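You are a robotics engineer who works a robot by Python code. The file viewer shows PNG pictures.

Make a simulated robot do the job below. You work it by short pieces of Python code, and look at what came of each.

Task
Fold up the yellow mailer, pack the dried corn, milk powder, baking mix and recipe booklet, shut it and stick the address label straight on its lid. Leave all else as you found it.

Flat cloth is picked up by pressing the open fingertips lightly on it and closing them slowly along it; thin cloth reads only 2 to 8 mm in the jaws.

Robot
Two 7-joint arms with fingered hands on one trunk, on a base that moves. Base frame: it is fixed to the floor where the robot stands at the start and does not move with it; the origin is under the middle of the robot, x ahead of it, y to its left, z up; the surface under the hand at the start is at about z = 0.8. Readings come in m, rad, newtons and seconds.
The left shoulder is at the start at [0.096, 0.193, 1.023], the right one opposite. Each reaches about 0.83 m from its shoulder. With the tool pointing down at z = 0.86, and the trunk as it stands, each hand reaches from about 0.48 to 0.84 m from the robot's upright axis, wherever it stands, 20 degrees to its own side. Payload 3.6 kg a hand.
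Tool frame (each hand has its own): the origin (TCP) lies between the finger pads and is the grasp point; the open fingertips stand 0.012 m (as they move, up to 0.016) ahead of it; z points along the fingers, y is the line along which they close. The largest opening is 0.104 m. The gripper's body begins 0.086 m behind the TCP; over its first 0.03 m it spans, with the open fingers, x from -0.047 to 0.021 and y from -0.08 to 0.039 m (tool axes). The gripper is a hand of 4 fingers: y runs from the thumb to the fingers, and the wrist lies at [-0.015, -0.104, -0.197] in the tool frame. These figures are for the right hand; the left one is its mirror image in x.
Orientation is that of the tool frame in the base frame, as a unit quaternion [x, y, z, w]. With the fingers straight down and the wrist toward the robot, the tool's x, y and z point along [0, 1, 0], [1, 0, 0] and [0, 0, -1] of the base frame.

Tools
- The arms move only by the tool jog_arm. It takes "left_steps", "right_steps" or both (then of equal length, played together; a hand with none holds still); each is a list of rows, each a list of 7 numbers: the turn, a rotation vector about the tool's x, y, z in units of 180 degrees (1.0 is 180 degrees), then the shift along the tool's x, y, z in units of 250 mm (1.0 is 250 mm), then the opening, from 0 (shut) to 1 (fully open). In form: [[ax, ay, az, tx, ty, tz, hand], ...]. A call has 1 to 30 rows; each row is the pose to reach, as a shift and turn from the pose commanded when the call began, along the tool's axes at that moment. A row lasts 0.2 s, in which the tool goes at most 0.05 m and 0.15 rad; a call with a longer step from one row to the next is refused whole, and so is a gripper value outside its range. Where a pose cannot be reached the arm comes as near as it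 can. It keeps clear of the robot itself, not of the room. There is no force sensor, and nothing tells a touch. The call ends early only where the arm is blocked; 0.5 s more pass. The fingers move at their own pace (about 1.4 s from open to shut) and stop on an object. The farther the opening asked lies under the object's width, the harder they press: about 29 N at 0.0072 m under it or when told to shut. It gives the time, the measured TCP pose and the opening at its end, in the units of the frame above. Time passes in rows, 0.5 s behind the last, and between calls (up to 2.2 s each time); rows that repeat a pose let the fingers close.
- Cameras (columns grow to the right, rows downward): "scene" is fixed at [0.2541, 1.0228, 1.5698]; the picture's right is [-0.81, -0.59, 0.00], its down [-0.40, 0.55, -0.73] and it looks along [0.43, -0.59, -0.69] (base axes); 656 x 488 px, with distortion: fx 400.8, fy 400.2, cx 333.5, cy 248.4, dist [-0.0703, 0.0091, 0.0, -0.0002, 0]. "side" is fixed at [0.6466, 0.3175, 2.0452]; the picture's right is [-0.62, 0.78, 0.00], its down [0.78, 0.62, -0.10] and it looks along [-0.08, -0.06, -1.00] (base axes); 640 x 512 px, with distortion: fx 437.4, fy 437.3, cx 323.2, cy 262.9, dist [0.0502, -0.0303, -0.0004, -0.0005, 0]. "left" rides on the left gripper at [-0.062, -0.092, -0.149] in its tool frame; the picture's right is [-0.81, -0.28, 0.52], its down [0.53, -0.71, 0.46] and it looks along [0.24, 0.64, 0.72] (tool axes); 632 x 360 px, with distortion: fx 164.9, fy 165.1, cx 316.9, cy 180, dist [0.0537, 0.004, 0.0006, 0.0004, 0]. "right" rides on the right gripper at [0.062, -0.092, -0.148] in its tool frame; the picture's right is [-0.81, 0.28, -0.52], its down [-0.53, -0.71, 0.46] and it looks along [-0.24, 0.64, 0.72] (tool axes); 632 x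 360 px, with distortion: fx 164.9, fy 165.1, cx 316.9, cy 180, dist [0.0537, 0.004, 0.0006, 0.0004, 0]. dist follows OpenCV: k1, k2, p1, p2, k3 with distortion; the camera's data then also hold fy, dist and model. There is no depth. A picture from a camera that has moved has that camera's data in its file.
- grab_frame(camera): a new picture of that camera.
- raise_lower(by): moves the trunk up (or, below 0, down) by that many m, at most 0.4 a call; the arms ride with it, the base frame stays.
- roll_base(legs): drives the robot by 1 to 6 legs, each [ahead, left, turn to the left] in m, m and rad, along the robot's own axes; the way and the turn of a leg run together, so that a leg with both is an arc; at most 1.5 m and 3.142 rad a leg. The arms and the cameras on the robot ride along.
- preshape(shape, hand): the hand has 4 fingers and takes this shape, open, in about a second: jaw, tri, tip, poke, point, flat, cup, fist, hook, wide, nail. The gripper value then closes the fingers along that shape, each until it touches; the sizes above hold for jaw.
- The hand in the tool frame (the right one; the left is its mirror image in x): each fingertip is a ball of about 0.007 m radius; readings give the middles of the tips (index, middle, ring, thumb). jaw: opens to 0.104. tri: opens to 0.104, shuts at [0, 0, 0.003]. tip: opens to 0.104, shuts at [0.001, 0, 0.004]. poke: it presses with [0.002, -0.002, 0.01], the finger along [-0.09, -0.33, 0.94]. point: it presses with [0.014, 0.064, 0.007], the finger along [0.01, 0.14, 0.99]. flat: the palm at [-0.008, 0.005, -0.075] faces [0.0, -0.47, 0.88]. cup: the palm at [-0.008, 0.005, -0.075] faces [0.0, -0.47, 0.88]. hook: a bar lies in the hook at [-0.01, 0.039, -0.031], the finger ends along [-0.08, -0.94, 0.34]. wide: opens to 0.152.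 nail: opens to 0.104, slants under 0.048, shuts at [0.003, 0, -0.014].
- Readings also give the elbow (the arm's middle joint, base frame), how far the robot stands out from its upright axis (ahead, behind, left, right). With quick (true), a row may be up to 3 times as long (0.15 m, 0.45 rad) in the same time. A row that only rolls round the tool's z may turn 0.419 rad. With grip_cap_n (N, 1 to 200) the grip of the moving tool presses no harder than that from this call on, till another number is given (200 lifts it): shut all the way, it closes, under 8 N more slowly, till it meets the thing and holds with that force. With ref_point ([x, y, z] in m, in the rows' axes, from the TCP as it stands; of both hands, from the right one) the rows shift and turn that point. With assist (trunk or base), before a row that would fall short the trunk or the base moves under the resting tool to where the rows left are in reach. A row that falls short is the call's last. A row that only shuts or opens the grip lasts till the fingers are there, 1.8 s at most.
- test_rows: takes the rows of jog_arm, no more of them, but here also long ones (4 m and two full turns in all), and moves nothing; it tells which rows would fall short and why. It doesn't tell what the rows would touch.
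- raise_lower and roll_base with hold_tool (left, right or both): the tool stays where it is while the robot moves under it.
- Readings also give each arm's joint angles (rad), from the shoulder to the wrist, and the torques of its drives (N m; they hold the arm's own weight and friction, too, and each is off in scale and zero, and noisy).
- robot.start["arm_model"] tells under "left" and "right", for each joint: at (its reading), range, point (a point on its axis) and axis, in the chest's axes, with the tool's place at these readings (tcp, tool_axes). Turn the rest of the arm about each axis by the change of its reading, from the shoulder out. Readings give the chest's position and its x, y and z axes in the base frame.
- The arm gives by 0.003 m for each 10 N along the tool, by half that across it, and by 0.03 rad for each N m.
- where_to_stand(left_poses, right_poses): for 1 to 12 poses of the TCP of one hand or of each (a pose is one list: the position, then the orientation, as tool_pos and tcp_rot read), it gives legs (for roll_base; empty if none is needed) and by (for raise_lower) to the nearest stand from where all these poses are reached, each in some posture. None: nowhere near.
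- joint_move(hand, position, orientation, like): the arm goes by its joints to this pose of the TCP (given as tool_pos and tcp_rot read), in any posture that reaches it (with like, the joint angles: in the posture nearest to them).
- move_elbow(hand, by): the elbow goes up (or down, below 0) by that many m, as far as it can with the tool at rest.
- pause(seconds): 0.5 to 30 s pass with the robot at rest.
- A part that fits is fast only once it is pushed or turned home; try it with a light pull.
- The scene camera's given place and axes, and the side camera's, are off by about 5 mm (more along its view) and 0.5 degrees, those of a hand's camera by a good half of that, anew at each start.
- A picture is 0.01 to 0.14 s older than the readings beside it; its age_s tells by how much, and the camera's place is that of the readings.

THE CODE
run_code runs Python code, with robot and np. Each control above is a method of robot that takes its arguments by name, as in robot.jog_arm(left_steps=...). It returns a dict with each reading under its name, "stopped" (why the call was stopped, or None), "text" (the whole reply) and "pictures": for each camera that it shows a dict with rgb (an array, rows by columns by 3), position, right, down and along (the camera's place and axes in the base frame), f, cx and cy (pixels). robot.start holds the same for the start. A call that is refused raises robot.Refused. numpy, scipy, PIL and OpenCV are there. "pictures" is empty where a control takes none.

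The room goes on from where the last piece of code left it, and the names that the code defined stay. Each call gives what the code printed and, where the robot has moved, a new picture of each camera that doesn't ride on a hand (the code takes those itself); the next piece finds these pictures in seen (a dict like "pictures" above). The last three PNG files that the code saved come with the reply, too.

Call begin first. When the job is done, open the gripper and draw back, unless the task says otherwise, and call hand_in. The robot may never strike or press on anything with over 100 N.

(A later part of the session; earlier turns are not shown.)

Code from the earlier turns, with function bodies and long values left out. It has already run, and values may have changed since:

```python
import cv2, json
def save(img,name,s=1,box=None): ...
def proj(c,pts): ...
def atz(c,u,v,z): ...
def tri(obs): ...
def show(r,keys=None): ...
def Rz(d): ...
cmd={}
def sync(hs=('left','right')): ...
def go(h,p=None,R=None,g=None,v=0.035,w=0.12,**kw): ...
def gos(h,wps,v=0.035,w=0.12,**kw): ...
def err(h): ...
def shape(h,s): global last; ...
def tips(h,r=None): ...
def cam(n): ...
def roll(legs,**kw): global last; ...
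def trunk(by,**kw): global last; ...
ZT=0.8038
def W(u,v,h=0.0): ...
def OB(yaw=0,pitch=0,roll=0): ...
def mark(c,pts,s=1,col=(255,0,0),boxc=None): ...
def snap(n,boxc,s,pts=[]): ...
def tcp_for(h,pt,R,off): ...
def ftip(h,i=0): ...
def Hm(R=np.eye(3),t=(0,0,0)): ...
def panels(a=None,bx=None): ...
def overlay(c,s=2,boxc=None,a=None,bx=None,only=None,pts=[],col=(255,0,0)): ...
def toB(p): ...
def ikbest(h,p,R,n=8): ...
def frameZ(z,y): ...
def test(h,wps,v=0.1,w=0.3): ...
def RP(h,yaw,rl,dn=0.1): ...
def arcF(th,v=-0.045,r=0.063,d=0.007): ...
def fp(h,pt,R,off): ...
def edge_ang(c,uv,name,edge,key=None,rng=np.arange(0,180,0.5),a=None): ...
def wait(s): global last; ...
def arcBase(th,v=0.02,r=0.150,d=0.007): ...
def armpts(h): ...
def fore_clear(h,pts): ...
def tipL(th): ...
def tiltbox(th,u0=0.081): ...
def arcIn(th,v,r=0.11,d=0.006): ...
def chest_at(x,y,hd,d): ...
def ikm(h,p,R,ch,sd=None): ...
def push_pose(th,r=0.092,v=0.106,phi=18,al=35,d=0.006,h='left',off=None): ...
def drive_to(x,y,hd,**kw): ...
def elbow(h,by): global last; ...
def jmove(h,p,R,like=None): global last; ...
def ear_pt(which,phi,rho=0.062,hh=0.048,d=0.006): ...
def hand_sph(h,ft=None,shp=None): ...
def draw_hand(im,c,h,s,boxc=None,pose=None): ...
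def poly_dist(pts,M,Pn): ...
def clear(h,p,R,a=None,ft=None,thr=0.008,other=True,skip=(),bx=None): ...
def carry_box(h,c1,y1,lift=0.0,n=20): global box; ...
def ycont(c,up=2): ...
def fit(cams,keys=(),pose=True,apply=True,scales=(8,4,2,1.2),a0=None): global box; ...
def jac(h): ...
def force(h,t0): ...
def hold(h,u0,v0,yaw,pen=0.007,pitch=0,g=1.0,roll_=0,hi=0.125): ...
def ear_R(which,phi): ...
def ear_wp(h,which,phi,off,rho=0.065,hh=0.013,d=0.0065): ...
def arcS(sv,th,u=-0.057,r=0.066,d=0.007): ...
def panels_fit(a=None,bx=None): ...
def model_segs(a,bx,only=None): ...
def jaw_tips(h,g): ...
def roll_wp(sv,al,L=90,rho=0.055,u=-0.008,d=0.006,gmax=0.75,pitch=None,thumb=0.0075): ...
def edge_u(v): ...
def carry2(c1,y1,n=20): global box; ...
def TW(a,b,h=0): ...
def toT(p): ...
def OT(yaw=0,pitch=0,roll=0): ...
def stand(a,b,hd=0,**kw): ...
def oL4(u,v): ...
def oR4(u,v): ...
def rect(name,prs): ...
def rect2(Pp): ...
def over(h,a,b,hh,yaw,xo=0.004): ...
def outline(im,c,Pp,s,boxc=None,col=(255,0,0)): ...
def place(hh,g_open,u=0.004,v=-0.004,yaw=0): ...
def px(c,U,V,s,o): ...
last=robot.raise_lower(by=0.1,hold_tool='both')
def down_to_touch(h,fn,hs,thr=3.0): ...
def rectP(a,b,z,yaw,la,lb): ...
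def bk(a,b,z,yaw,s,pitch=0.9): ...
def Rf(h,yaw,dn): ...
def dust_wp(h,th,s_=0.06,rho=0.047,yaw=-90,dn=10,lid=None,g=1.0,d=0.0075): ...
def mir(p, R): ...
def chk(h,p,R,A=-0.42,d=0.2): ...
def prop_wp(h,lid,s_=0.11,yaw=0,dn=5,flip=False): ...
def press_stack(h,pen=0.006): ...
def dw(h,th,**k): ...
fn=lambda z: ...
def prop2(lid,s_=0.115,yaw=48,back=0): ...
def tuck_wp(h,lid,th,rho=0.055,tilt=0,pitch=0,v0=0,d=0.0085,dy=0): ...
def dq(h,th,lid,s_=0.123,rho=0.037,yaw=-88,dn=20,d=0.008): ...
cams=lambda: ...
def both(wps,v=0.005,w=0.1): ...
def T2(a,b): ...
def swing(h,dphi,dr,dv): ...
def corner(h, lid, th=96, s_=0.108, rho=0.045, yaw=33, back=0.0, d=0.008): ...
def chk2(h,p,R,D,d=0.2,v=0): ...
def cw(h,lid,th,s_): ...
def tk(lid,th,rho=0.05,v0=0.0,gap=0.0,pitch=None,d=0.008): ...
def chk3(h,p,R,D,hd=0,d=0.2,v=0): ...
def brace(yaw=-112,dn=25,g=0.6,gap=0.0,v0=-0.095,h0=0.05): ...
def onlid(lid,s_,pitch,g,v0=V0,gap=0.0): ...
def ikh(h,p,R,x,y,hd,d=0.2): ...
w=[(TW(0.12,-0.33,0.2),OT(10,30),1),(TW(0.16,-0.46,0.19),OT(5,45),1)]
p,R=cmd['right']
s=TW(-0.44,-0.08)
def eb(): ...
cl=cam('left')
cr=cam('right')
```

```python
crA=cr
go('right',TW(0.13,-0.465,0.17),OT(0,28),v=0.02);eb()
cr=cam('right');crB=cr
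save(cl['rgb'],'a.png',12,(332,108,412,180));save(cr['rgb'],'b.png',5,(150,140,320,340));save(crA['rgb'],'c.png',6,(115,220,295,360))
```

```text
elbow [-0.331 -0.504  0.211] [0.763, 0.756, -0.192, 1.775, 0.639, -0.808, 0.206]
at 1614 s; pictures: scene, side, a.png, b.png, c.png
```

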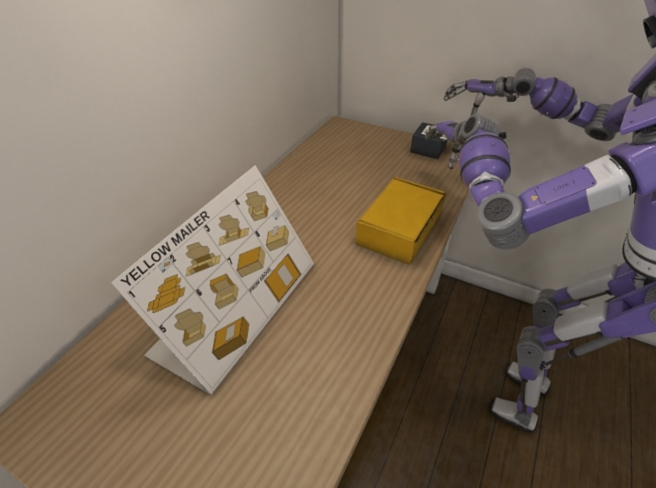

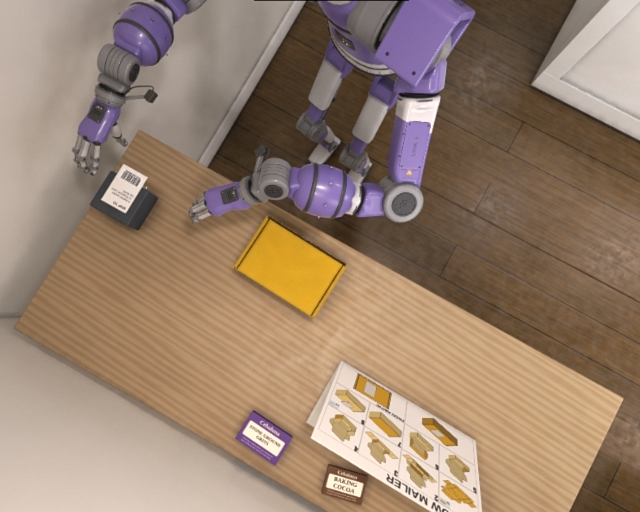

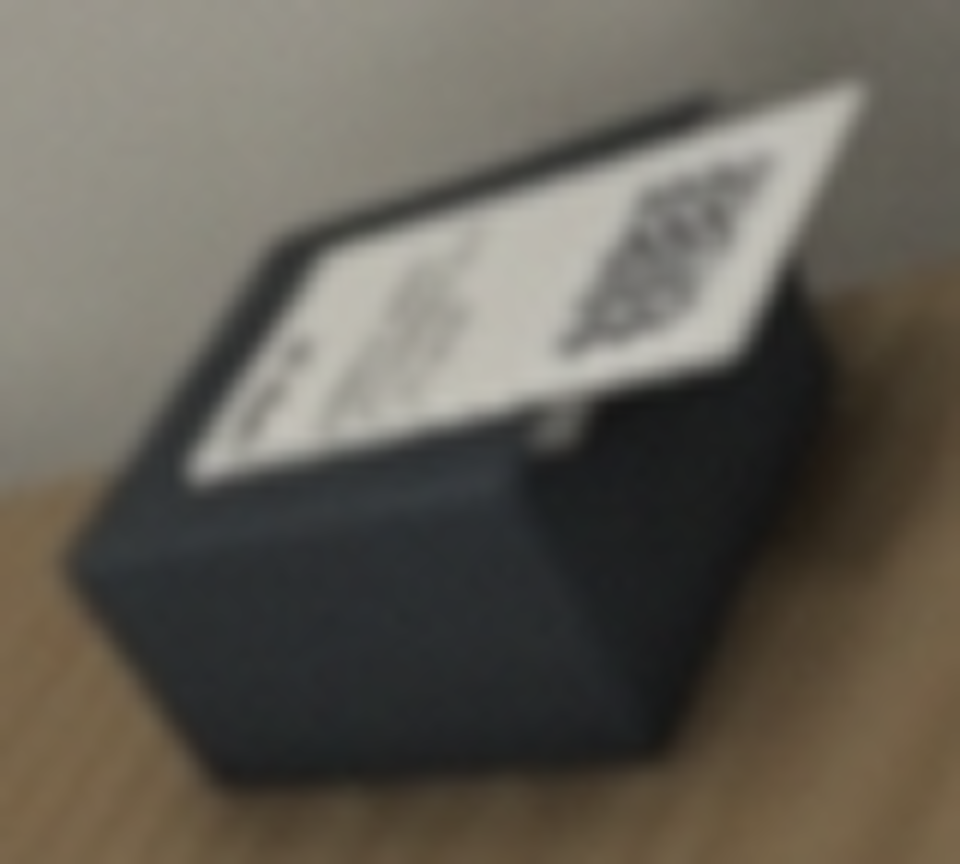

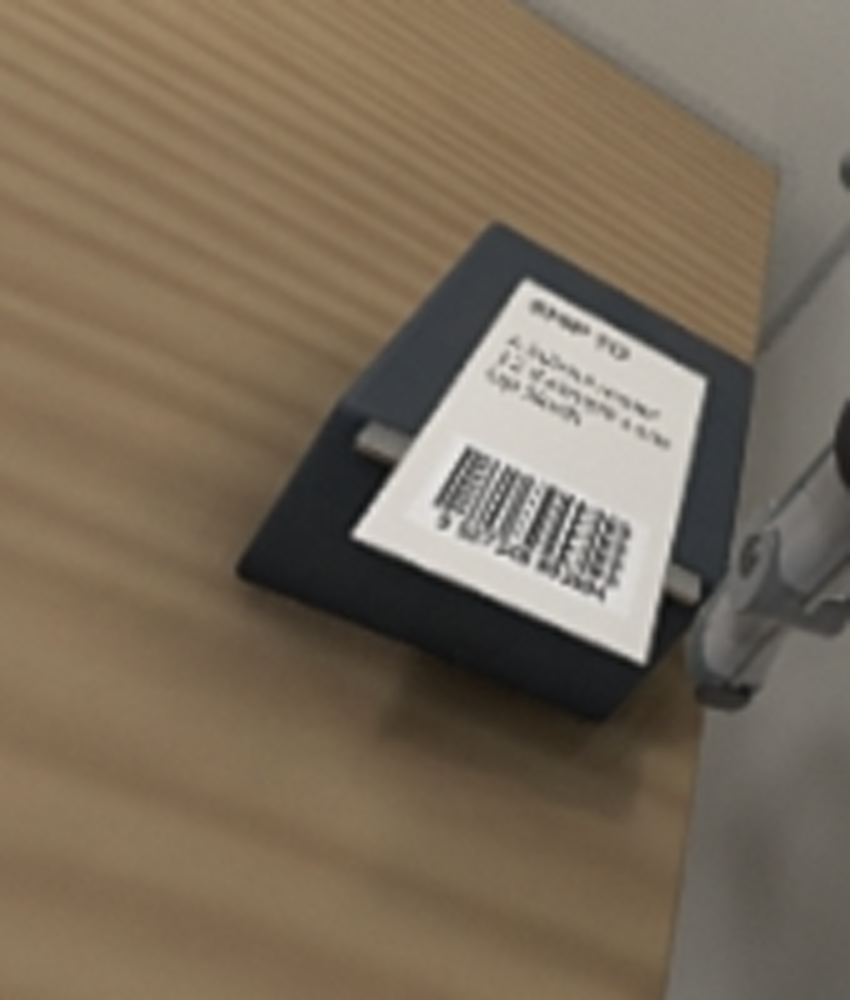

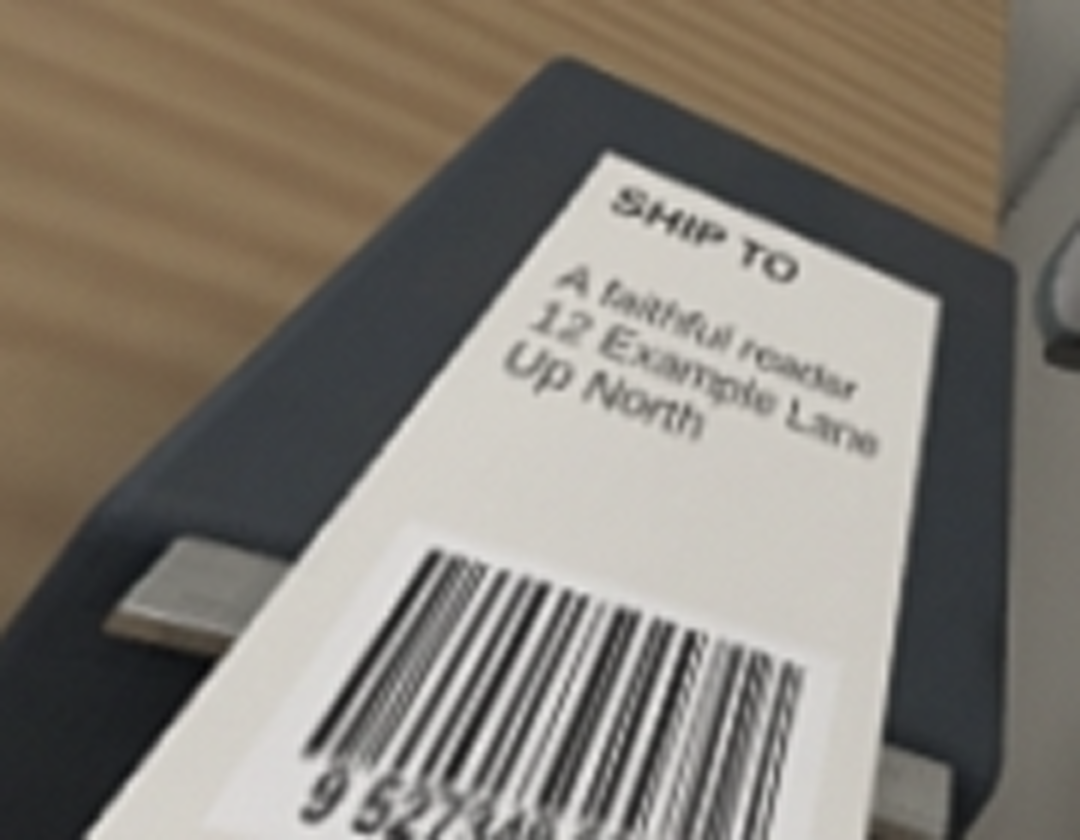

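```python
oa=(332,108);ob=(150,140);oc=(115,220)
labP=rect('label',[(px(cl,868,80,12,oa),px(crB,646,666,5,ob)),(px(cl,322,256,12,oa),px(crB,708,377,5,ob)),(px(cl,183,483,12,oa),px(crB,526,277,5,ob)),(px(cl,742,356,12,oa),px(crB,351,538,5,ob))])
for a_,b_ in [((941,298),(708,377)),((606,149),(526,277)),((112,610),(354,441)),((182,537),(370,422)),((952,765),(700,574)),((562,54),(497,219))]:
    p,e=tri([px(crA,*a_,6,oc),px(crB,*b_,5,ob)]);print(np.round(toT(p),4),e)
for U,V in [(236,572),(603,722)]: print(np.round(toT(atz(*px(crB,U,V,5,ob),ZT)),4))
print(np.round(toT(atz(*px(cl,662,760,12,oa),ZT)),4),np.round(toT(atz(*px(cl,222,790,12,oa),ZT)),4))
```

```text
label [ 0.1198 -0.4771  0.0764] [array([1. , 0.2]), array([ 0.7, -1.7])]
label [ 0.2366 -0.4761  0.0756] [array([0.7, 0.4]), array([ 0.6, -1.1])]
label [ 0.2363 -0.4006  0.074 ] [array([0.6, 0.3]), array([ 0.5, -0.8])]
label [ 0.1191 -0.4022  0.0745] [array([0.6, 0.1]), array([ 0.6, -1. ])]
centre [ 0.178  -0.439   0.0751] len 0.1171 0.0752 yaws (table) 0.6 90.4
[ 0.2589 -0.4829  0.0568] [array([ 0.1, -0.2]), array([-0.1,  0.1])]
[ 0.1798 -0.4013  0.1114] [array([ 0.4, -0.4]), array([-0.2,  0.2])]
[ 0.1417 -0.3893  0.0739] [array([0.2, 0.8]), array([-0.2, -0.3])]
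[ 0.1515 -0.3892  0.0713] [array([0.1, 0.9]), array([-0.2, -0.4])]
[ 0.1545 -0.489   0.0705] [array([ 0.2, -0.3]), array([-0.1,  0.1])]
[ 0.2404 -0.3814  0.0834] [array([ 0.5, -0.3]), array([-0.3,  0.2])]
[ 0.1533 -0.3813  0.    ]
[ 0.1543 -0.4977  0.    ]
[ 0.1576 -0.3854  0.    ] [ 0.2645 -0.3842  0.    ]
at 1614 s; pictures: none, as the robot has not moved
```

```python
go('right',TW(0.06,-0.44,0.17),OT(0,50),v=0.02);eb()
shape('right','tri');sync(['right'])
go('right',g=0,grip_cap_n=15);go('right',g=0);go('right',g=0);print(last['right_width'],last['right_fingertips']);ft0=np.array(last['right_fingertips'])
go('right',g=0.25,grip_cap_n=200);go('right',g=0.25);print(last['right_width'],last['right_fingertips']);ft1=np.array(last['right_fingertips'])
PL=77;RL=OT(0.5,PL)
pg=TW(0.130,-0.4395,0.0748)-RL@np.array([-0.001,0,0.003])
print(clear('right',pg,RL,ft=ft1,thr=0.03,other=False),clear('right',pg-Rz(9)@[0.04,0,0],RL,ft=ft1,thr=0.03,other=False))
test('right',[(pg-Rz(9)@[0.045,0,-0.03],RL,0.25),(pg-Rz(9)@[0.035,0,0],RL,0.25),(pg,RL,0.25)])
```

```text
elbow [-0.445 -0.458  0.161] [0.258, 0.62, 0.073, 2.035, 0.408, -0.328, 0.237]
0.0273 [[0.009, 0.056, 0.0043], [-0.0088, 0.0033, 0.0039], [-0.0253, -0.0066, -0.0546], [-0.0004, -0.0118, 0.0032]]
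0.025 [[0.0097, 0.0201, 0.004], [-0.0088, 0.0202, 0.0044], [-0.0253, -0.0066, -0.0546], [-0.0001, -0.0209, 0.0034]]
['table-wrist 22'] []
4 every row is in reach
right fingertips at the last pose, as now bent (base frame): [[0.694, -0.299, 0.897], [0.697, -0.317, 0.897], [0.637, -0.343, 0.884], [0.686, -0.31, 0.857]]
at 1624 s; pictures: scene, side
```

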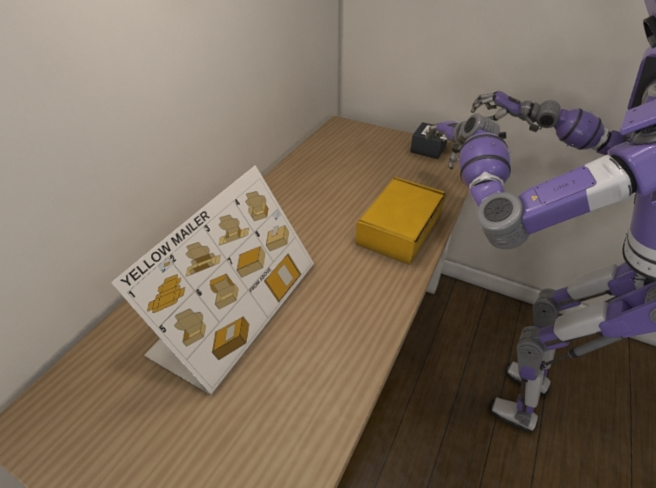

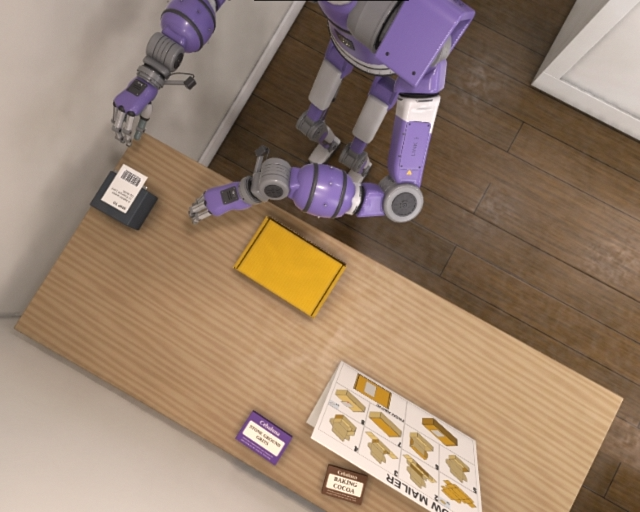

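```python
for cap in (200,15):
    go('right',g=0,grip_cap_n=cap);go('right',g=0);print(cap,last['right_width'],last['right_fingertips'])
    go('right',g=0.2,grip_cap_n=200);go('right',g=0.2);print('  open',last['right_width'],last['right_fingertips'])
```

```text
200 0.0 [[0.0104, 0.0001, 0.0038], [-0.0102, 0.0027, 0.0032], [-0.0248, -0.006, -0.0638], [0.0003, 0.0031, -0.001]]
  open 0.0205 [[0.0086, 0.0174, 0.0044], [-0.0088, 0.0173, 0.0038], [-0.0245, -0.0063, -0.0555], [-0.0004, -0.0181, 0.0031]]
15 0.0 [[0.0079, 0.0025, 0.004], [-0.0081, 0.0025, 0.0033], [-0.0252, -0.0065, -0.0639], [0.0012, -0.0026, 0.0026]]
  open 0.0195 [[0.0089, 0.017, 0.0037], [-0.0086, 0.0177, 0.0046], [-0.0246, -0.0071, -0.0542], [-0.0001, -0.0192, 0.0037]]
at 1631 s; pictures: scene, side
```

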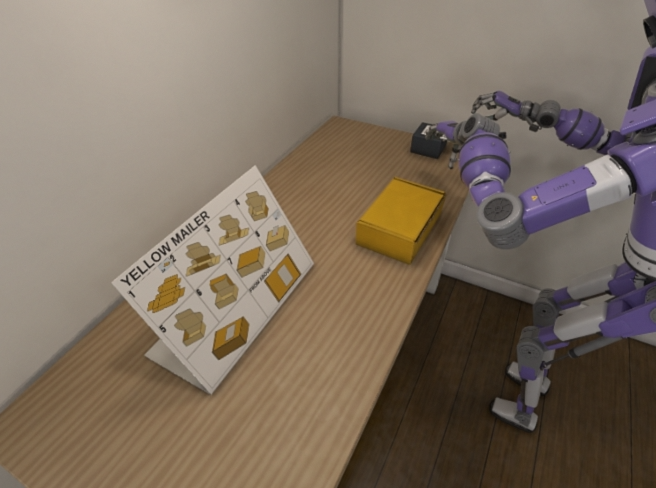

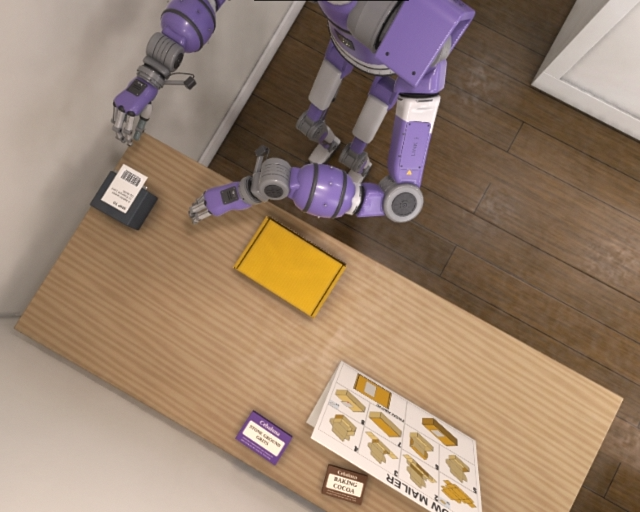

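```python
fw=Rz(9)@np.array([1.,0,0])
gos('right',[(pg-0.05*fw+[0,0,0.03],RL,0.2),(pg-0.032*fw,RL,0.2)],v=0.015);eb();print(err('right'),np.round(toT(tips('right')),4))
go('left',TW(0.12,-0.27,0.12),OT(-50,30),v=0.02);show(last)
cl=cam('left');cr=cam('right')
im=cv2.resize(cr['rgb'][110:300,200:400],None,fx=5,fy=5,interpolation=cv2.INTER_CUBIC);outline(im,cr,labP,5,(200,110),(255,0,0));save(im,'a.png')
im=cv2.resize(cl['rgb'][60:220,310:500],None,fx=6,fy=6,interpolation=cv2.INTER_CUBIC);outline(im,cl,labP,6,(310,60),(255,0,0))
for uv in proj(cl,tips('right')): cv2.circle(im,tuple(np.round((uv-[310,60]+.5)*6-.5).astype(int).tolist()),3,(0,255,0),-1)
save(im,'b.png')
```

```text
elbow [-0.377 -0.41   0.133] [0.473, 0.421, -0.171, 1.227, 0.264, 0.752, 0.187]
(array([ 1.7,  1.3, -0.6]), array([-0.2, -0.4, -0.2])) [[ 0.1043 -0.4287  0.0906]
 [ 0.1054 -0.4462  0.0912]
 [ 0.0427 -0.4626  0.08  ]
 [ 0.0956 -0.4369  0.056 ]]
left [ 0.6533 -0.1469  0.9233] [0.88  0.399 0.105 0.234] w 0.1036 q [ 1.19  0.3  -1.06  1.59  0.37 -0.65  0.49] elb [0.35 0.22 1.01]
right [ 0.6549 -0.3145  0.8789] [0.507 0.595 0.472 0.407] w 0.0195 q [ 0.47  0.42 -0.17  1.23  0.26  0.75  0.18] elb [ 0.18 -0.35  0.94]
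chest [0.1096, -0.0411, 1.2276] 23.3 trav [-0.449, 0.088] base [0.0681, -0.0445, 0.006] stop None
at 1635 s; pictures: scene, side, a.png, b.png
```

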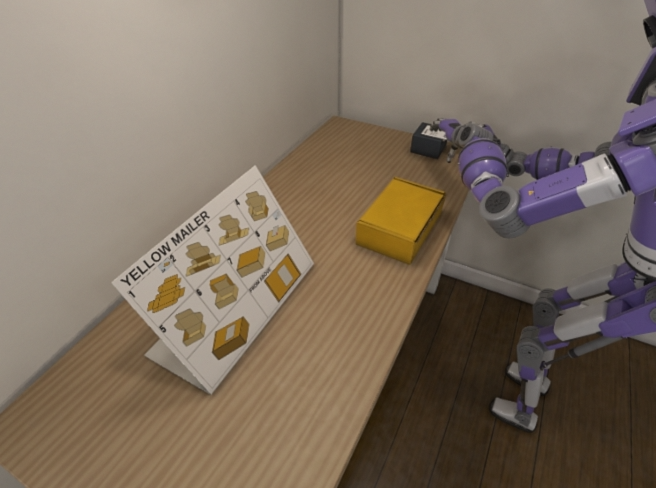

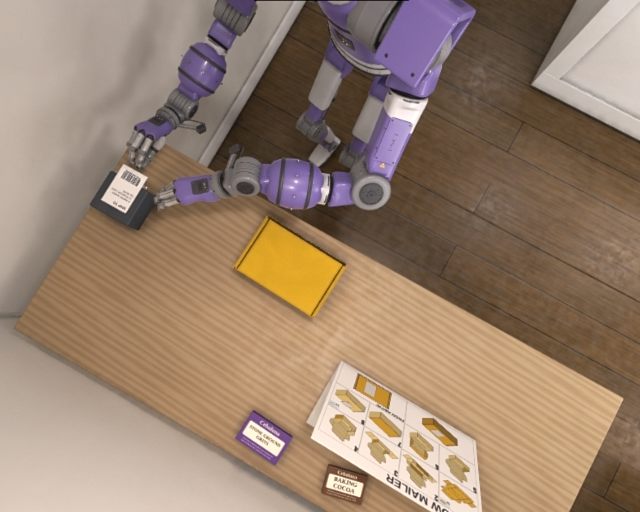

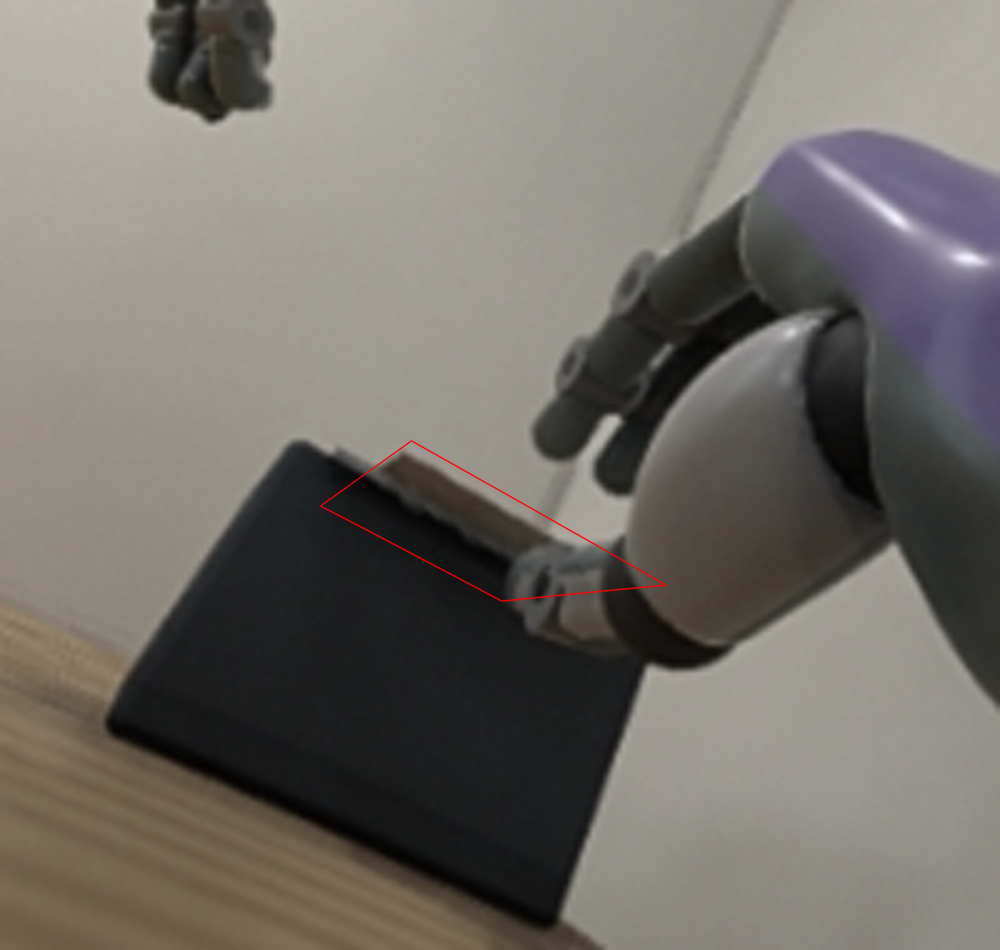

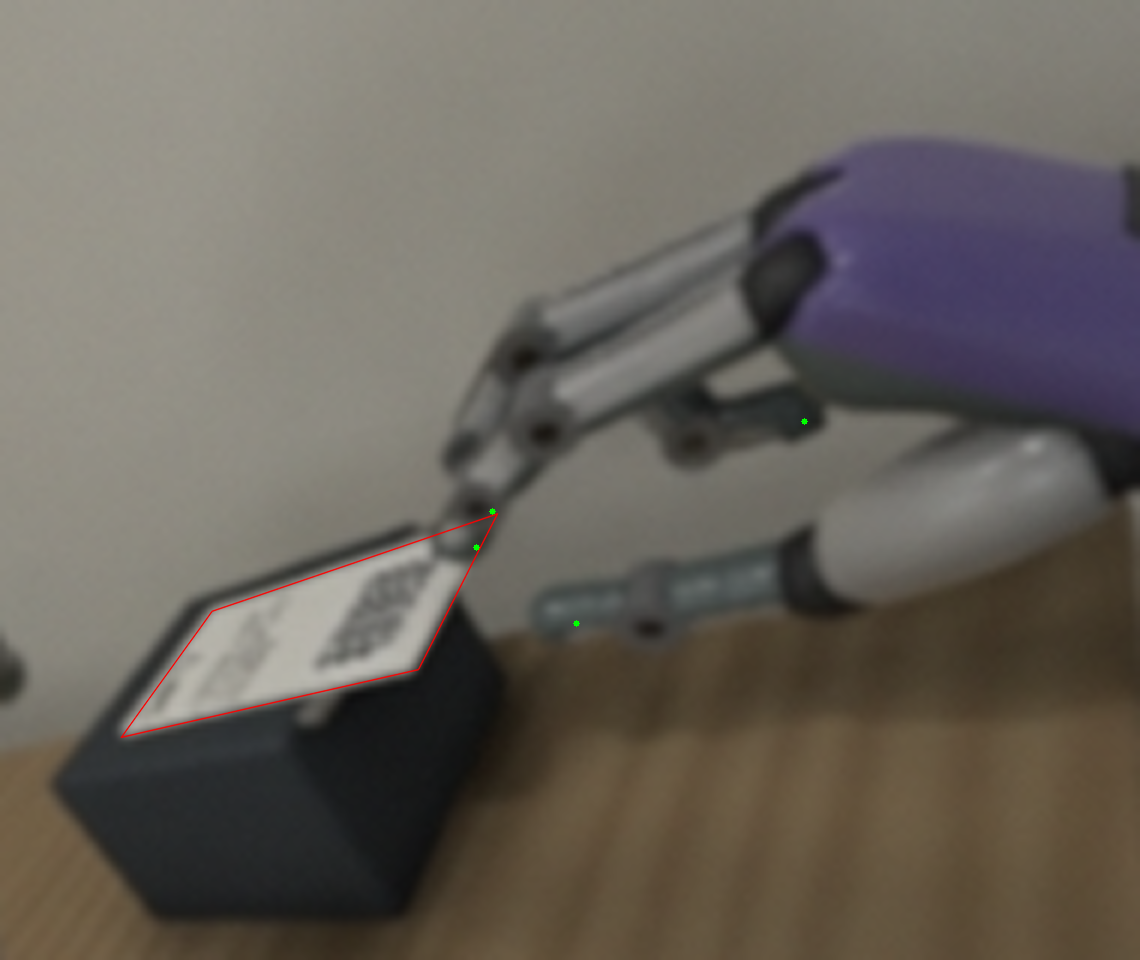

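```python
pc,e=tri([px(crB,351,538,5,ob),px(cr,404,454,5,(200,110))]);print(toT(pc),e)
p2,e=tri([px(crB,354,441,5,ob),px(cr,336,449,5,(200,110))]);print(toT(p2),e)
hl=0.5*(toT(pc)[2]+0.0735);al=toT(pc)[0]
pg=TW(0.1285,-0.440,hl)-RL@np.array([0,0,0.003])
go('right',pg-0.03*fw,v=0.005);go('right',pg,v=0.005);print(err('right'),np.round(toT(tips('right')),4))
cl=cam('left');save(cl['rgb'],'a.png',7,(310,90,470,220))
go('right',g=0,grip_cap_n=10);go('right',g=0);print(last['right_width'],last['right_fingertips'],err('right'),np.round(toT(tips('right')),4))
cl=cam('left');save(cl['rgb'],'b.png',7,(310,90,470,220));cr=cam('right');save(cr['rgb'],'c.png',5,(200,110,400,300))
```

```text
[ 0.1202207  -0.40234825  0.07122049] [array([0.1, 0.1]), array([-0.1, -0.1])]
[ 0.14432476 -0.38975885  0.07056815] [array([0.2, 0.2]), array([-0.2, -0.1])]
(array([ 1.9,  0.4, -1.7]), array([-0.3, -0.2, -0.1])) [[ 0.1348 -0.4308  0.087 ]
 [ 0.136  -0.4483  0.0876]
 [ 0.0732 -0.4648  0.0766]
 [ 0.126  -0.4391  0.0524]]
0.0 [[0.0095, 0.0068, 0.0036], [-0.0087, 0.008, 0.0033], [-0.0248, -0.0069, -0.0634], [0.0003, -0.0048, 0.0032]] (array([ 1.9,  0.3, -1.7]), array([-0.3, -0.2, -0.4])) [[ 0.1325 -0.4304  0.0771]
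 [ 0.1325 -0.4486  0.0784]
 [ 0.0642 -0.4649  0.0789]
 [ 0.1295 -0.4397  0.0659]]
at 1639 s; pictures: scene, side, a.png, b.png, c.png
```

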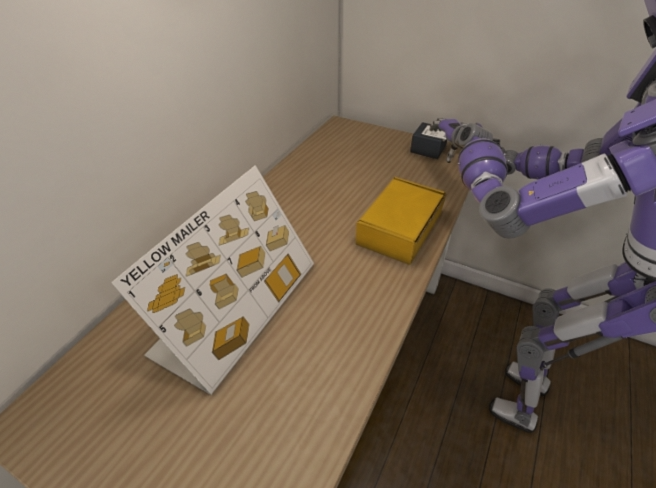

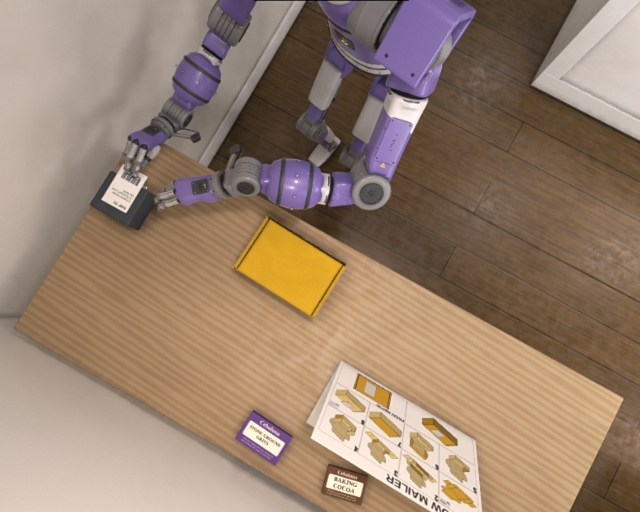

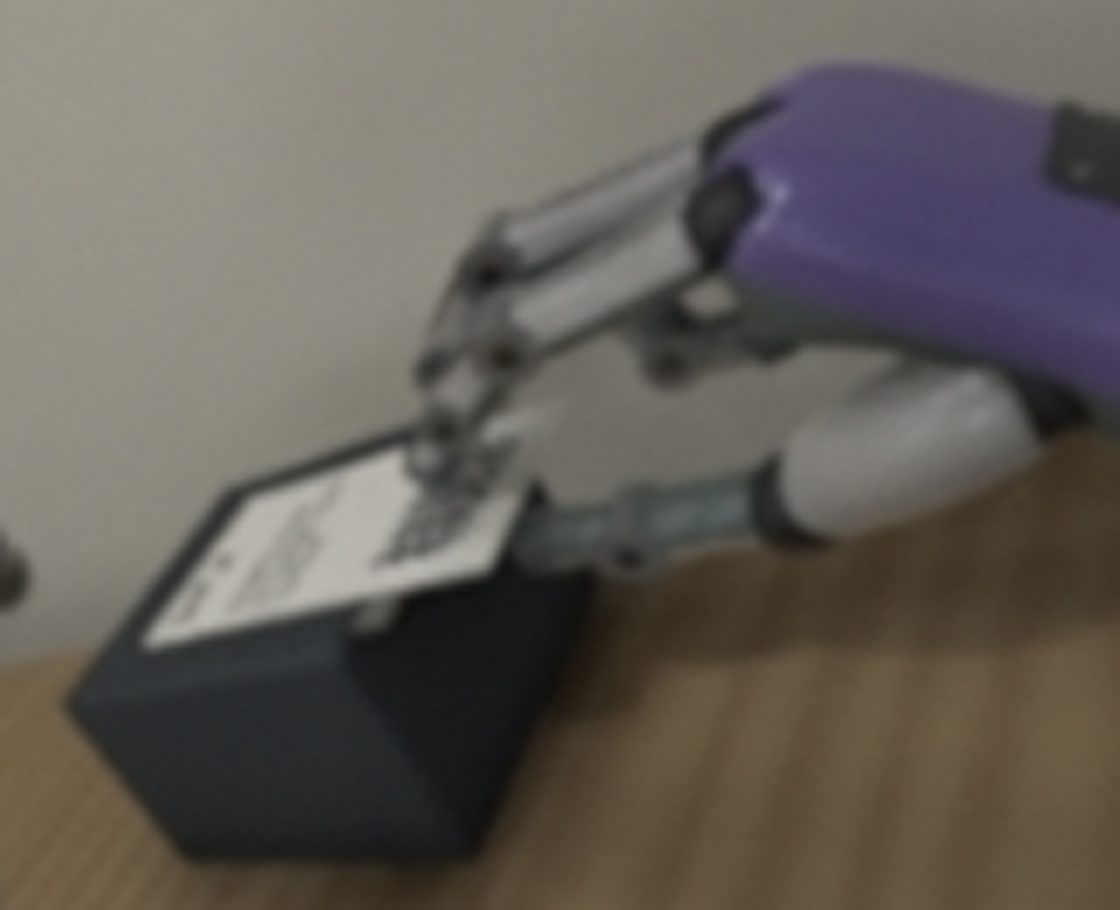

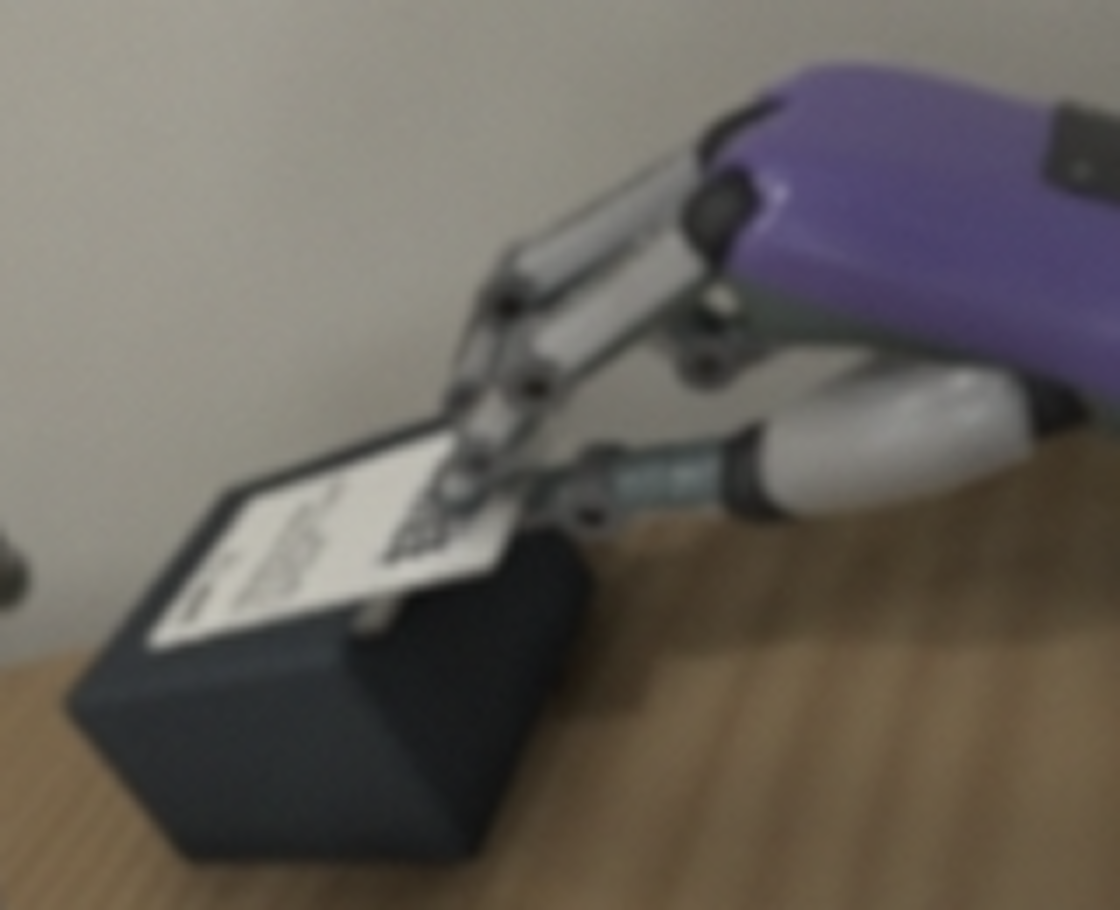

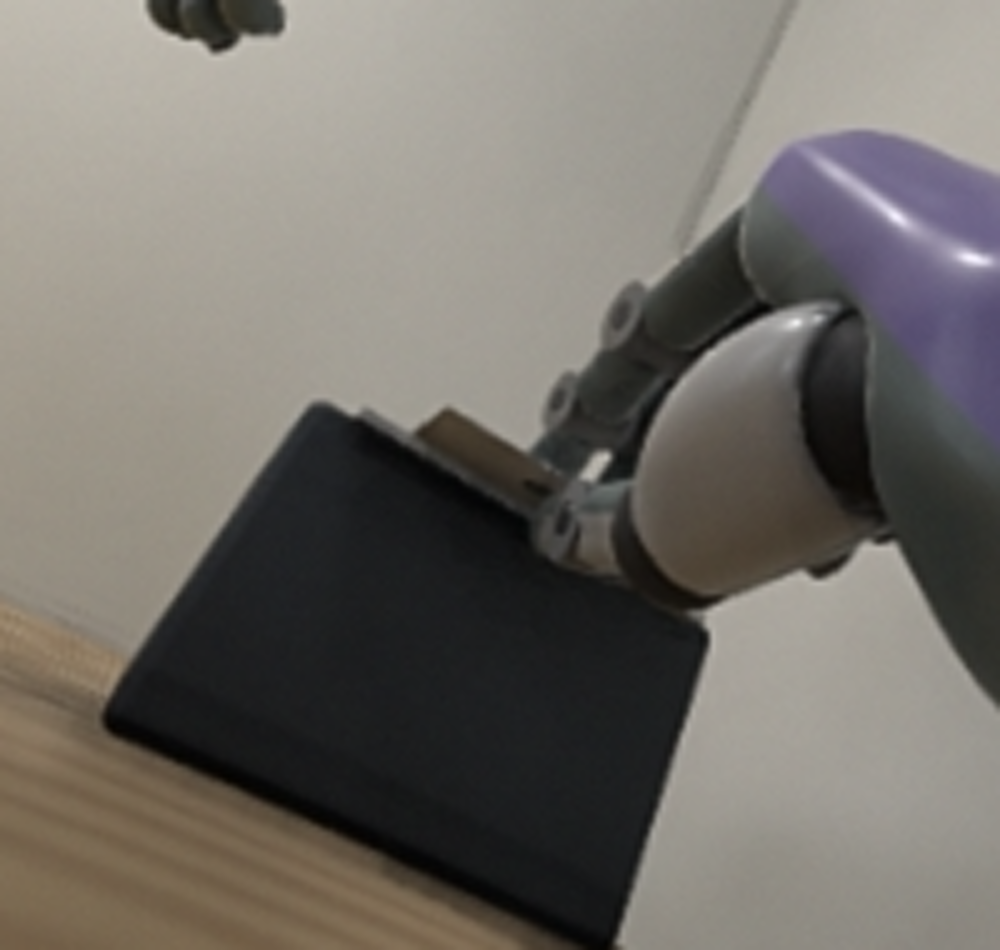

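```python
t0r=last['right_joint torques']
go('right',pg-0.008*fw+[0,0,0.008],v=0.002);print(err('right'),force('right',t0r),last['right_fingertips'])
cl=cam('left');save(cl['rgb'],'a.png',7,(310,90,470,220));cr=cam('right');save(cr['rgb'],'c.png',5,(200,110,400,300))
```

```text
(array([ 1.2,  0.6, -2.1]), array([-0.3, -0.1, -0.2])) [-1.8 -0.8  0.4] [[0.0096, 0.006, 0.0045], [-0.0087, 0.008, 0.0033], [-0.0248, -0.0052, -0.0658], [0.0003, -0.0048, 0.0032]]
at 1640 s; pictures: scene, side, a.png, c.png
```

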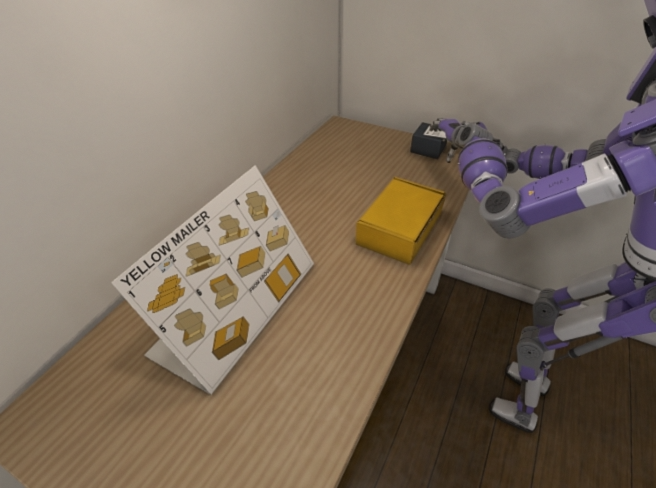

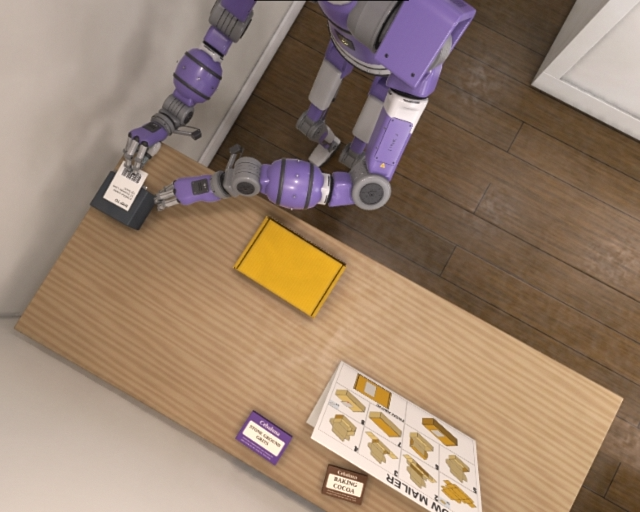

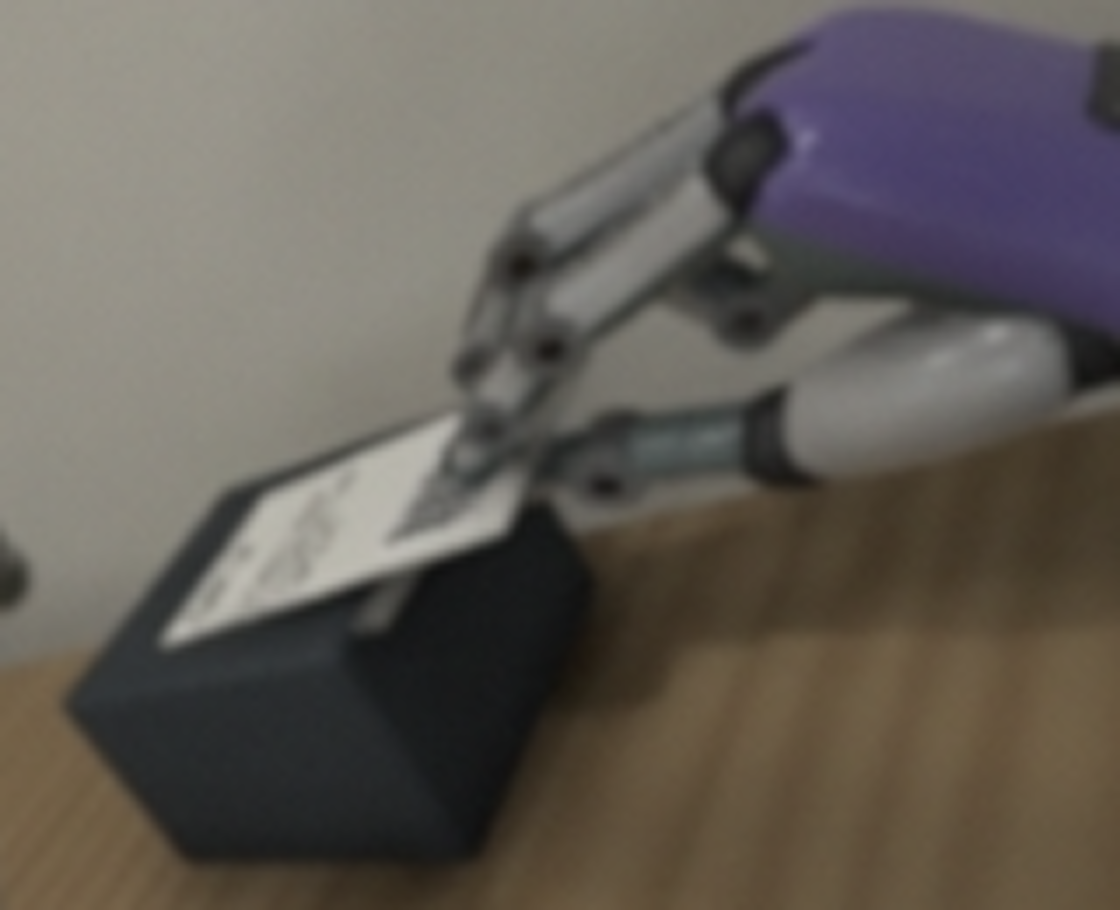

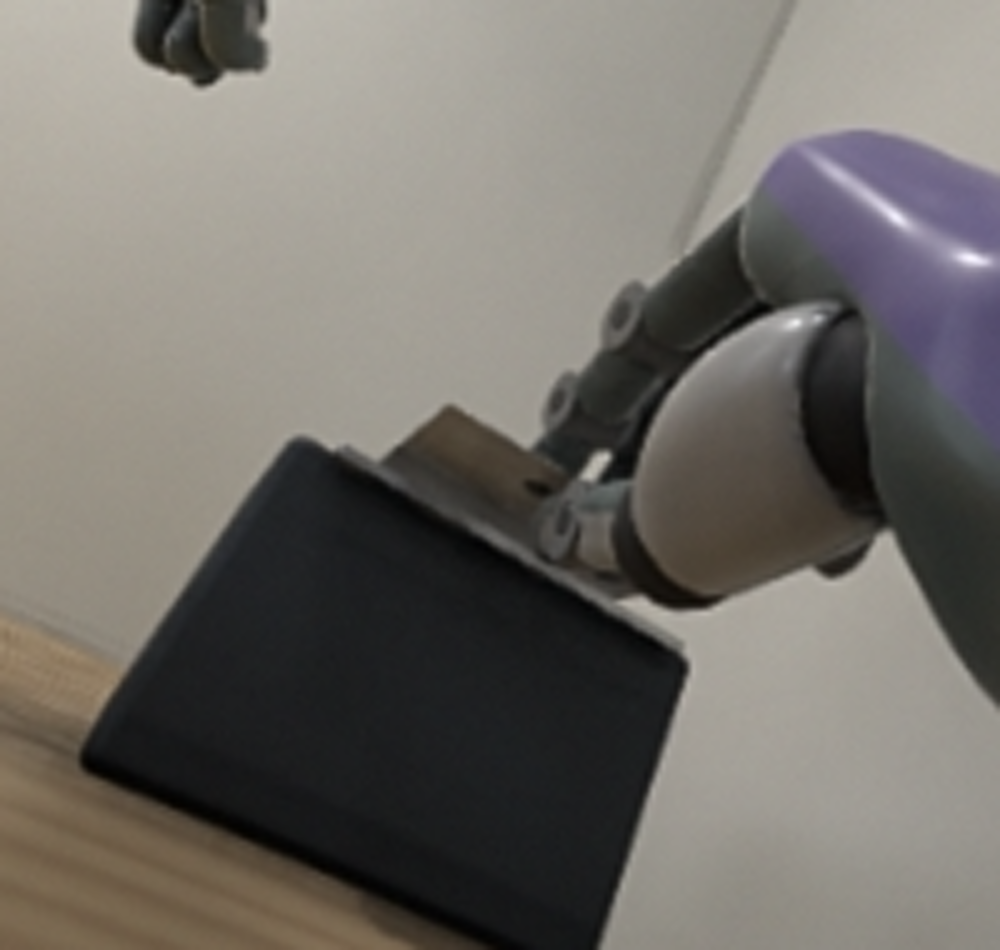

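```python
go('right',pg-0.02*fw+[0,0,0.06],v=0.005);wait(1);print(err('right'),last['right_fingertips'])
cl=cam('left');save(cl['rgb'],'a.png',6,(310,50,490,220));cr=cam('right');save(cr['rgb'],'c.png',5,(200,110,400,300))
```

```text
(array([ 2.5, -0.1, -1.4]), array([-0.3, -0.1, -0.2])) [[0.0096, 0.006, 0.0045], [-0.0087, 0.008, 0.0033], [-0.0248, -0.0052, -0.0658], [0.0001, -0.004, 0.003]]
at 1644 s; pictures: scene, side, a.png, c.png
```

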